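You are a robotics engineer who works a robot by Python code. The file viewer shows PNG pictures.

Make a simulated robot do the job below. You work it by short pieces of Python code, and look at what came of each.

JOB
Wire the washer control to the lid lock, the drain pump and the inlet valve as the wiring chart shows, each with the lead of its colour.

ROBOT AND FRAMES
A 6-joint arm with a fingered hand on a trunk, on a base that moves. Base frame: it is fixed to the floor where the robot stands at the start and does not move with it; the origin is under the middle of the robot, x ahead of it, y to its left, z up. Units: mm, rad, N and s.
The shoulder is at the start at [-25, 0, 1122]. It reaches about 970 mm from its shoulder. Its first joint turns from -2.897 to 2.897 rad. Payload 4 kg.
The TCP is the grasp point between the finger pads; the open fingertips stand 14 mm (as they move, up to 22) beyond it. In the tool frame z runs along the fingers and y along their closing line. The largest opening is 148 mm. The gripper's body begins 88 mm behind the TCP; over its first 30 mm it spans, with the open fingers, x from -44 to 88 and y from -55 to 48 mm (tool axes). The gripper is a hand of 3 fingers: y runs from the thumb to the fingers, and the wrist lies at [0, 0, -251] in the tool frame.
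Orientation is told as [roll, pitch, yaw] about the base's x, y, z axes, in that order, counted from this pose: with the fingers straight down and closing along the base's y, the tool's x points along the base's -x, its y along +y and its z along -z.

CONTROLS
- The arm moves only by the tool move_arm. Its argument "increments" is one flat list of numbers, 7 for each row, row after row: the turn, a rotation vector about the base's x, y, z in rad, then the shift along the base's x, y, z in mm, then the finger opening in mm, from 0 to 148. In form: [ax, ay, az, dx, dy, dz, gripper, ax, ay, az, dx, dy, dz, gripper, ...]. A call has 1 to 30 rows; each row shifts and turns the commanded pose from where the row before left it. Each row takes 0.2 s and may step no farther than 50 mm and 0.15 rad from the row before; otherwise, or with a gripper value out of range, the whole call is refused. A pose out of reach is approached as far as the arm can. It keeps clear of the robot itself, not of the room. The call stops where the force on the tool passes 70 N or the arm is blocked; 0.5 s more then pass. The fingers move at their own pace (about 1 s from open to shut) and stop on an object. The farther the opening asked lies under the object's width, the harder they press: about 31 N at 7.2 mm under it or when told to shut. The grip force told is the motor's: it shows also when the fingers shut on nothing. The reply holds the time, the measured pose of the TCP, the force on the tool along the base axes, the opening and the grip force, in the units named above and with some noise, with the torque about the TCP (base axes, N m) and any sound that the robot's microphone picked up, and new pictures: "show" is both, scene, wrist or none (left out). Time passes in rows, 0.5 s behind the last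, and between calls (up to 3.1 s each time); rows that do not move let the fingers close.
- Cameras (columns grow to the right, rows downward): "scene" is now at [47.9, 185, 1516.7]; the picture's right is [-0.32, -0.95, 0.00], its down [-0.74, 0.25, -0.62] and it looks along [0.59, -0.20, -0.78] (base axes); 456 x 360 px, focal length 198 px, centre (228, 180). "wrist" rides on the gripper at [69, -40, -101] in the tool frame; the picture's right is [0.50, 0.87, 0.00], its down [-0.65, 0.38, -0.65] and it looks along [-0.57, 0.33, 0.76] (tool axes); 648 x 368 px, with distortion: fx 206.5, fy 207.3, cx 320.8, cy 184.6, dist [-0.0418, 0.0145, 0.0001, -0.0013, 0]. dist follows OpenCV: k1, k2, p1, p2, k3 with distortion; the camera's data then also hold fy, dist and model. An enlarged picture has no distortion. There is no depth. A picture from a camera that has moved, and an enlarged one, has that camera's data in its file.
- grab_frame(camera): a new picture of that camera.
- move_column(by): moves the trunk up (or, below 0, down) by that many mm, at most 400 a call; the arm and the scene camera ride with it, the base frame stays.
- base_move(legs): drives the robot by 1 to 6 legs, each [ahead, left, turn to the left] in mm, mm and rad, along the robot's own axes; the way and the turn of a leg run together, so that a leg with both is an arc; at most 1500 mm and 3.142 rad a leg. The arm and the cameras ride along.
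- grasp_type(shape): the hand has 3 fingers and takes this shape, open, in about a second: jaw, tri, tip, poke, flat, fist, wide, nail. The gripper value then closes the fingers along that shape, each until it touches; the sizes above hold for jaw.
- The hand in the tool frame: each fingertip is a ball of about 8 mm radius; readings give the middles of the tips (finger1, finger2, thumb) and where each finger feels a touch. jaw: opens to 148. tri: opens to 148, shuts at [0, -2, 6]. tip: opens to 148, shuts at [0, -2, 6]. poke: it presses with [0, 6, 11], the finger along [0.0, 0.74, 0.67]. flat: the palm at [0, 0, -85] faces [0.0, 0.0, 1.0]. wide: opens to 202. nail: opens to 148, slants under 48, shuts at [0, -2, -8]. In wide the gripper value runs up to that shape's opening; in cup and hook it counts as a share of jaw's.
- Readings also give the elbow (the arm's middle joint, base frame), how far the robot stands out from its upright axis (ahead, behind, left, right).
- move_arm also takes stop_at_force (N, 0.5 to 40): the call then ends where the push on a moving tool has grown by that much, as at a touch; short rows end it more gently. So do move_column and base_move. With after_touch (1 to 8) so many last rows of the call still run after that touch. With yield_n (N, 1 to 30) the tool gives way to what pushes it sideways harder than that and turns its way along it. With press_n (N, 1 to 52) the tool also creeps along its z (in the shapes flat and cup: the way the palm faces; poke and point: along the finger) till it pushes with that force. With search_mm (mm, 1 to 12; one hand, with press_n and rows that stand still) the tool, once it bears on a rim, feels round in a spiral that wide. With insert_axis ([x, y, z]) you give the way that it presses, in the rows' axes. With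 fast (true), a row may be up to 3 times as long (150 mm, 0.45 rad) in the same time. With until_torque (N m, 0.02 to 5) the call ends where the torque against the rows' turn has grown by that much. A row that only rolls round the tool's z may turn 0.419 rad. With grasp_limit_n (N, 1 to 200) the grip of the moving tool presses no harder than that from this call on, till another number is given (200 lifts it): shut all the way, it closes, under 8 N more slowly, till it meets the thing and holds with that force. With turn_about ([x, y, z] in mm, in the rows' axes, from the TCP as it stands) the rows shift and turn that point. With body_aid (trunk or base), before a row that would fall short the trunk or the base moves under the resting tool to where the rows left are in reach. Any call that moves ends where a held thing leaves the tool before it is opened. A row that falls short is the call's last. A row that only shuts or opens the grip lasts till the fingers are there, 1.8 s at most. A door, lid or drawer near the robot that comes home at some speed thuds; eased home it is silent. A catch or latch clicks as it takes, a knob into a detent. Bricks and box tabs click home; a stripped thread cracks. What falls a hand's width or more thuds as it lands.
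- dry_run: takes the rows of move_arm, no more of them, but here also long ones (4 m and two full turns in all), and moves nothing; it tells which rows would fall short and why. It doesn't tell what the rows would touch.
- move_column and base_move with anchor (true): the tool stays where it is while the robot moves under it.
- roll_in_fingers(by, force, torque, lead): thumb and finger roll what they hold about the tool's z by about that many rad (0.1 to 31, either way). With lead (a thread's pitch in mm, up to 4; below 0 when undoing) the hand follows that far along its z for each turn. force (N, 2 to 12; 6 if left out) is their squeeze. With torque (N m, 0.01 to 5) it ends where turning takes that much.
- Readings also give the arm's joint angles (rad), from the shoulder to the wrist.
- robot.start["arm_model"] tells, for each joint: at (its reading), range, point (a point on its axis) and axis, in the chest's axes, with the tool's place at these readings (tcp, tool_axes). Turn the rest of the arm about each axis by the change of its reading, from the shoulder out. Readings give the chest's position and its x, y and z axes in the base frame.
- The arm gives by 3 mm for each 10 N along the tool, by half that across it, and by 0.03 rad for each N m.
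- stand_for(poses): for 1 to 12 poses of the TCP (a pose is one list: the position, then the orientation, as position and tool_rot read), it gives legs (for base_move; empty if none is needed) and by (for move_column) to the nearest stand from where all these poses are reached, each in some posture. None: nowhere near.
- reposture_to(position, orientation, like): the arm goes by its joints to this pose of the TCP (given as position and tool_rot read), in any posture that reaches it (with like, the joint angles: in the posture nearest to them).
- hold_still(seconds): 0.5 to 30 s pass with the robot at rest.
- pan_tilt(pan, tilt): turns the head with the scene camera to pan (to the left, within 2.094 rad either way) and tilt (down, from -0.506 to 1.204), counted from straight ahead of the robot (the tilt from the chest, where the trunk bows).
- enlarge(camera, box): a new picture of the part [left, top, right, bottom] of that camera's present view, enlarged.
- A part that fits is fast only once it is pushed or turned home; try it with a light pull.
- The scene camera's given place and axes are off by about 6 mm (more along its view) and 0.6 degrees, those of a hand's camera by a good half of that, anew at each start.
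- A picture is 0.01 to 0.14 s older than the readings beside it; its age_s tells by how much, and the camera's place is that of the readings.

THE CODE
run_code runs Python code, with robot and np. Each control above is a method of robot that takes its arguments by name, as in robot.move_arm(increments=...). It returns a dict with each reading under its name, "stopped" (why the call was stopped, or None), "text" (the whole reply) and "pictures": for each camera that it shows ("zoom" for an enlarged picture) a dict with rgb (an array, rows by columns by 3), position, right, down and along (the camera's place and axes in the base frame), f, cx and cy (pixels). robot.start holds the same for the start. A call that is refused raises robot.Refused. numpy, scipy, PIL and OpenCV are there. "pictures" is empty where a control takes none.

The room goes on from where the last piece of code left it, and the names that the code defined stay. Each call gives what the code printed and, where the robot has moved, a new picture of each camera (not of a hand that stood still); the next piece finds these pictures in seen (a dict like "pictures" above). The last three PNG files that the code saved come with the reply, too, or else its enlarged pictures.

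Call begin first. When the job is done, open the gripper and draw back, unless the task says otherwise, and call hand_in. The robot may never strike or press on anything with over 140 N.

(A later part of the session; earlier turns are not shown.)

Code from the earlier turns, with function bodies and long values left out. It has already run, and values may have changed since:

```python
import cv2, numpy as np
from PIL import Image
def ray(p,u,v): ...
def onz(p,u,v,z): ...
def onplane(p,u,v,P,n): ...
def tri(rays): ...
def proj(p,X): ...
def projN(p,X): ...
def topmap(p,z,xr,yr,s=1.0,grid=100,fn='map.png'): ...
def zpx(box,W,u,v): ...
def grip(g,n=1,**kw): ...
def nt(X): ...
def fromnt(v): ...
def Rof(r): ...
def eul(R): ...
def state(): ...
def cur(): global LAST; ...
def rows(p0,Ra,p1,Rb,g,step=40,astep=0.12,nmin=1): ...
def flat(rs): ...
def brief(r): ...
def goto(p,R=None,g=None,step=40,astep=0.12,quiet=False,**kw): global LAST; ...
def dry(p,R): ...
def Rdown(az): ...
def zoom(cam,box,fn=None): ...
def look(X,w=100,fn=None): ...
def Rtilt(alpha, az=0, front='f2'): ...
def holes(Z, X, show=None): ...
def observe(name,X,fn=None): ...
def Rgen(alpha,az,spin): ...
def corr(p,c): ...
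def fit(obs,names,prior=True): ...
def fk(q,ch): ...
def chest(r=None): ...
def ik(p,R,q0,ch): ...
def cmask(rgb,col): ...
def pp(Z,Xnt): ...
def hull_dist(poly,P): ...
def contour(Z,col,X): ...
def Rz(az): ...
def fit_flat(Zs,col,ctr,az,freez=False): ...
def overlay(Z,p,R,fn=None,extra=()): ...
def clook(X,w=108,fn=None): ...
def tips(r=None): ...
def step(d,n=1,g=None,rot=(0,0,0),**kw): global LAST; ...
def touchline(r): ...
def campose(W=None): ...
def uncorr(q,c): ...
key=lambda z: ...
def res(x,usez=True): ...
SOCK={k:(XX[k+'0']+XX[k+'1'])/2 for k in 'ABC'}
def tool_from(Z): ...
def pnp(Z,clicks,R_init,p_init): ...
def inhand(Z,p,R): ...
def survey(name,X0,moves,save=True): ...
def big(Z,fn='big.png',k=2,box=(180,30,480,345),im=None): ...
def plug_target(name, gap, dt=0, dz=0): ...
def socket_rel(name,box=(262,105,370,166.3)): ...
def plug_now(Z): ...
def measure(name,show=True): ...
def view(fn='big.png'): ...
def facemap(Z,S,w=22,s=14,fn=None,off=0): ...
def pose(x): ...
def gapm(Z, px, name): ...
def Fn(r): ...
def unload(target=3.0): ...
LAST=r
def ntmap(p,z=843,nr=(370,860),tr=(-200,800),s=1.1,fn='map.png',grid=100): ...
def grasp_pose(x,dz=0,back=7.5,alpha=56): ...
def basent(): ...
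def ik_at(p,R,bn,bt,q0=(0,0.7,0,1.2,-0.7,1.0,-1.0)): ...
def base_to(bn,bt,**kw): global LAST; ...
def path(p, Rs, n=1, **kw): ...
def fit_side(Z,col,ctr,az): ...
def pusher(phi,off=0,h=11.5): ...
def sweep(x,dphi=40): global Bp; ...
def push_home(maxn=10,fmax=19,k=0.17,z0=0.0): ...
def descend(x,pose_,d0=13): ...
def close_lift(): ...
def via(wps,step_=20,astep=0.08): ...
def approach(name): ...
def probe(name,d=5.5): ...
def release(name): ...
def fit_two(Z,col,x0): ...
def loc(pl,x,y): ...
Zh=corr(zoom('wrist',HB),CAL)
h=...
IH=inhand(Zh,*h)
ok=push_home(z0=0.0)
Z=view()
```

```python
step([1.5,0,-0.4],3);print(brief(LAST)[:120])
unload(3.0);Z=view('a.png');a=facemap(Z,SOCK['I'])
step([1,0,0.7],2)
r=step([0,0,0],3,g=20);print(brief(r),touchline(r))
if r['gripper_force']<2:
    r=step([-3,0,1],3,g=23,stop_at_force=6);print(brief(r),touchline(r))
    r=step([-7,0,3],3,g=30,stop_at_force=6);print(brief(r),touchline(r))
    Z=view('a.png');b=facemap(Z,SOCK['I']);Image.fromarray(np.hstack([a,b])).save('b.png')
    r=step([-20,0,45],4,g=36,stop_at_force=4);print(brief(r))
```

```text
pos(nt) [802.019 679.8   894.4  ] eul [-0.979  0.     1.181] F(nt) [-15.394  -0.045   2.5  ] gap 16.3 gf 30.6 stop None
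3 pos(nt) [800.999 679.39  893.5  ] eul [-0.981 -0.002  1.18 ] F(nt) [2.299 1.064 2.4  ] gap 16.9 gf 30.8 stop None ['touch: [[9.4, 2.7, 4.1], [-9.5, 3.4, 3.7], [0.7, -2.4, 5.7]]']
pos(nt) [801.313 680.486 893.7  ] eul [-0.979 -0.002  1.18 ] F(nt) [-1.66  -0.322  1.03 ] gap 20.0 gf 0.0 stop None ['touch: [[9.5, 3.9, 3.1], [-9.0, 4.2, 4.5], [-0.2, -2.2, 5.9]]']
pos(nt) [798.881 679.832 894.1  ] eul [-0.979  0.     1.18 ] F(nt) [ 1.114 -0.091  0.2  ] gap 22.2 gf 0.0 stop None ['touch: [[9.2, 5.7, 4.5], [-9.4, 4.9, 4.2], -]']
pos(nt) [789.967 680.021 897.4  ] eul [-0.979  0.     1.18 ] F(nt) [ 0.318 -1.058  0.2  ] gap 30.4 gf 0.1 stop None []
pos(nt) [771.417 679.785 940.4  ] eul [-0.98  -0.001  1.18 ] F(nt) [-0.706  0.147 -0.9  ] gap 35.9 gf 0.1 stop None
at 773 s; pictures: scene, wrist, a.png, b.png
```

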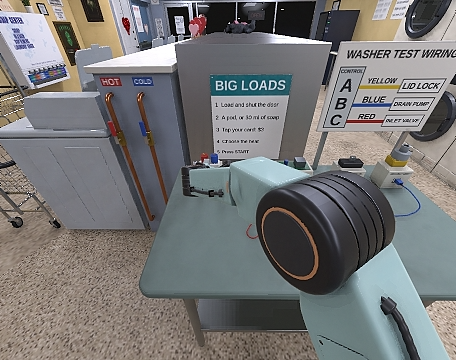

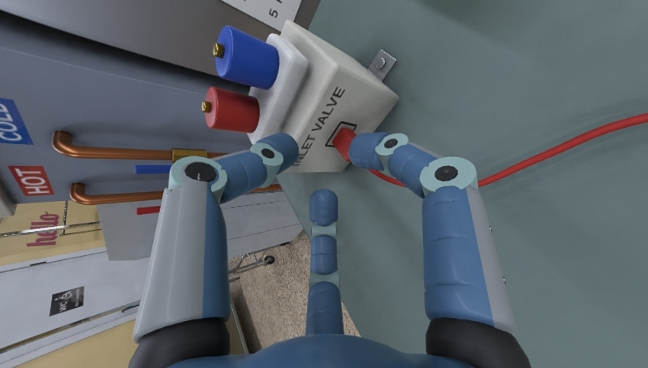

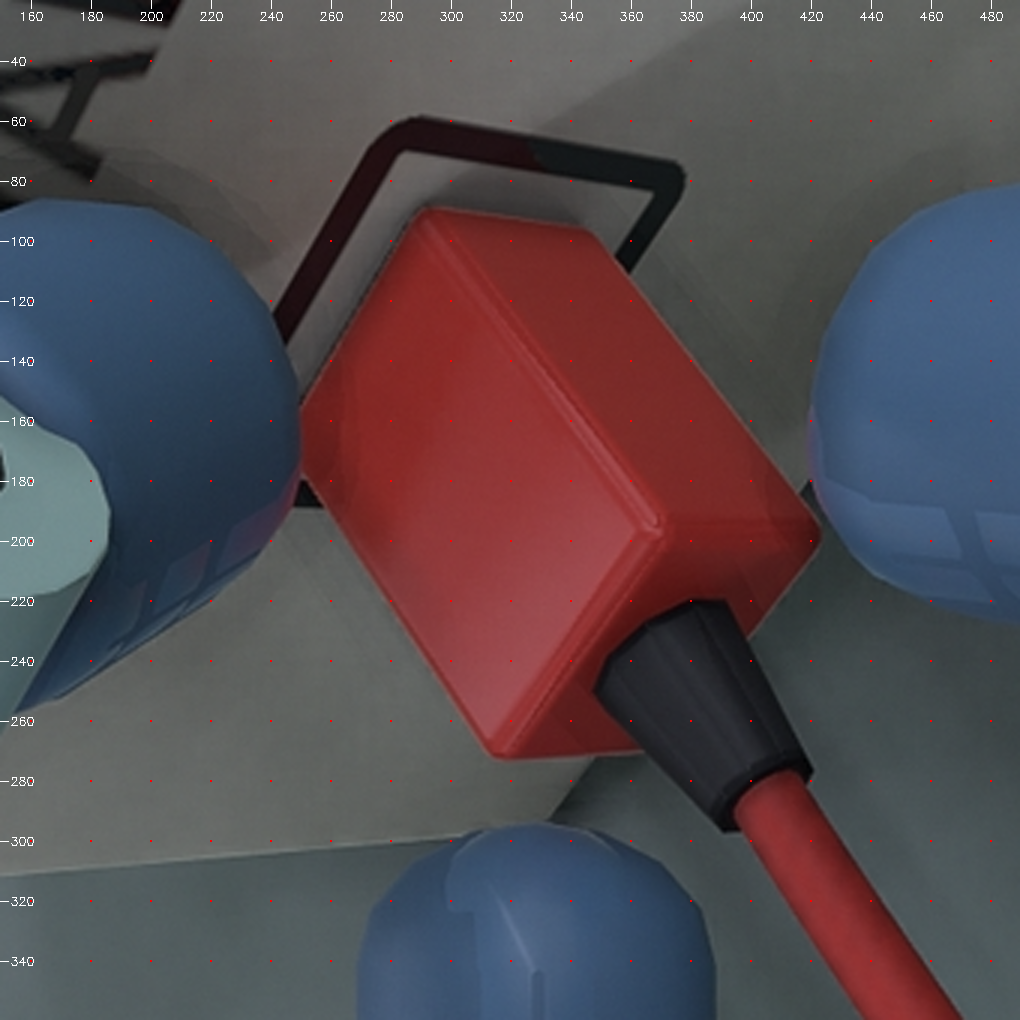

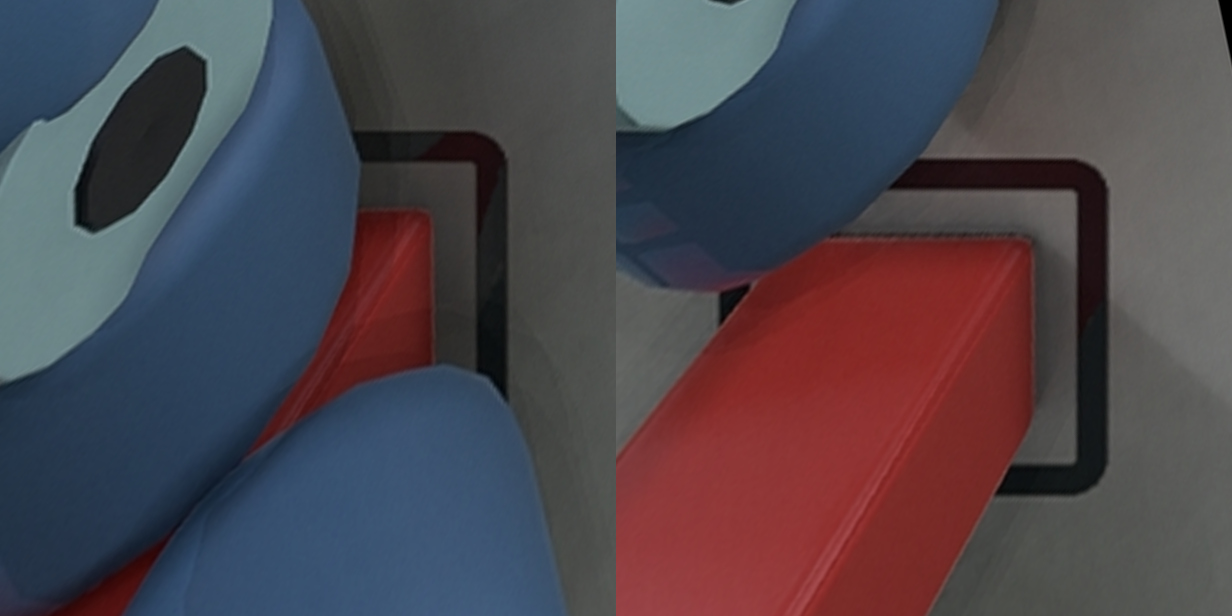

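```python
via([([680,640,990],(35,-10,100)),([660,500,985],(20,0,40)),([690,400,960],(15,0,0))],35,0.12);step([0,0,0],3,g=148)
ims=[]
for k in 'ABC':
    Z=clook(SOCK[k]-[10,0,0],108);ims.append(Z['rgb'][::-1,::-1][:,124:524])
Image.fromarray(np.hstack(ims)).save('a.png')
via([([600,400,1020],(15,0,0))],35,0.12)
base_to(50,130)
via([([660,20,975],(20,0,0))],35,0.12)
ims=[]
for k in 'LD':
    Z=clook(SOCK[k]-[10,0,0],108);ims.append(Z['rgb'][::-1,::-1][:,124:524])
Image.fromarray(np.hstack(ims)).save('b.png')
```

```text
[680.567 640.892 991.3  ] [-0.581, 0.375, 0.0, 1.349, -0.681, 0.867, -1.721] 0.2 36.1 [-0.8    0.649 -0.4  ] None
[660.03  500.286 985.8  ] [-0.255, 0.258, 0.0, 1.433, -0.173, 0.909, -1.422] 0.1 36.1 [ 0.558 -0.315 -0.1  ] None
[689.932 399.894 959.4  ] [-0.033, 0.377, 0.0, 1.281, -0.007, 1.019, -1.009] 0.1 36.1 [-0.074 -0.353 -0.5  ] None
[ 598.645  399.626 1019.1  ] [-0.049, 0.089, 0.0, 1.557, -0.026, 1.025, -0.991] 0.1 147.2 [ 0.001 -0.539  0.7  ] None
base [ 54.35  131.566   0.   ] -0.38 pos(nt) [ 570.534  149.705 1018.8  ] eul [ 0.131 -0.226 -0.918] F(nt) [-0.67   0.593  0.   ] gap 147.2 gf 0.0 stop None
[661.208  20.394 974.7  ] [0.215, 0.344, 0.0, 1.314, 0.134, 0.946, -1.309] 0.2 147.2 [-0.223  0.018 -0.8  ] None
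at 792 s; pictures: scene, wrist, a.png, b.png
```

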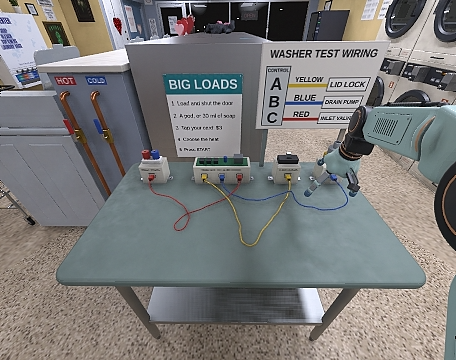

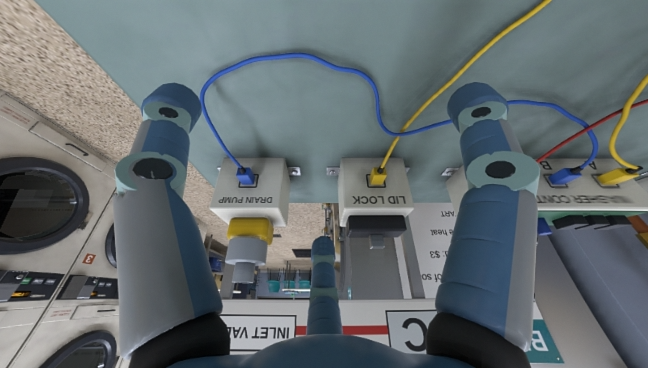

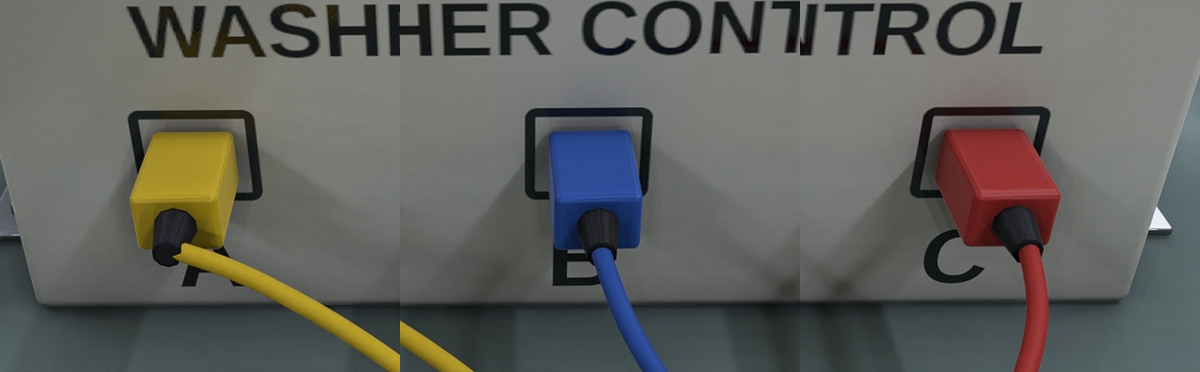

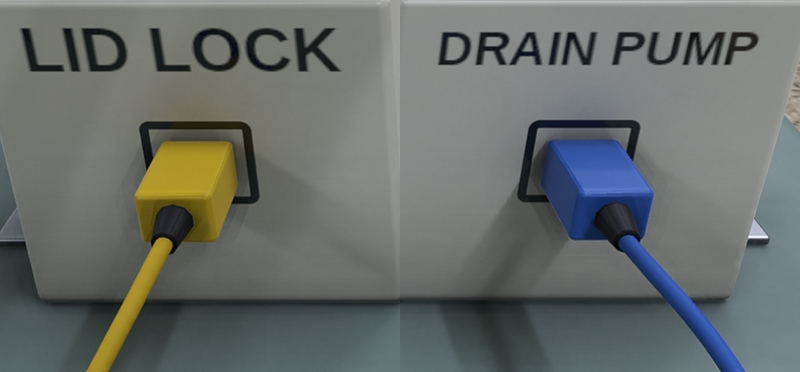

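```python
via([([540,-40,1060],(10,0,0)),([420,-120,1100],(5,0,0))],35,0.12)
r=robot.hold_still(seconds=5);print(brief(r),touchline(r))
r=robot.pan_tilt(pan=0.0,tilt=0.6)
zoom('scene',[125,30,400,255],'a.png');zoom('scene',[130,150,260,240],'b.png')
```

```text
[ 537.102  -40.597 1061.1  ] [0.405, 0.141, 0.0, 1.368, 0.162, 1.278, -1.468] 0.1 147.2 [-0.78   0.333 -0.2  ] None
[ 419.971 -119.478 1102.6  ] [0.7, 0.021, 0.0, 1.443, 0.187, 1.45, -1.747] 0.2 147.2 [-0.13   0.055  0.4  ] None
pos(nt) [ 420.342 -119.329 1102.4  ] eul [ 0.041 -0.077 -0.908] F(nt) [-0.087 -0.078 -0.07 ] gap 147.2 gf 0.1 stop None []
at 802 s; pictures: scene, wrist, a.png, b.png
```

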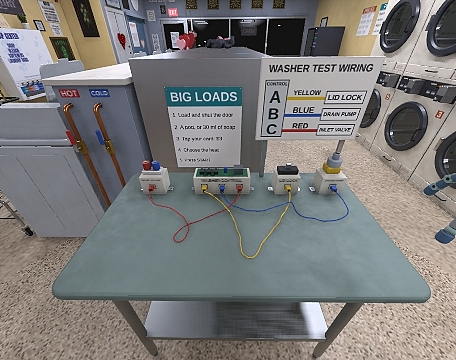

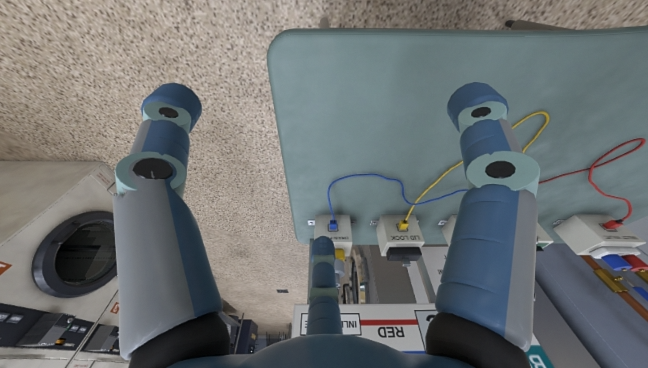

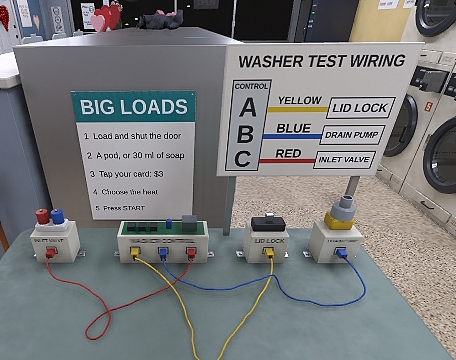

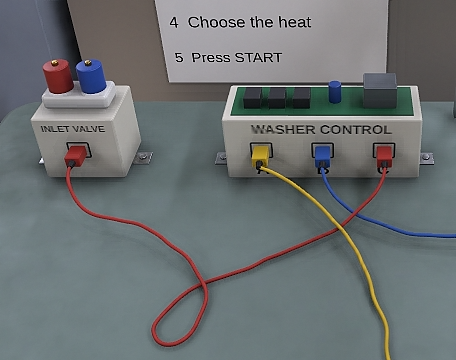

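Request:
hand_in()

```text
Handed in.
```

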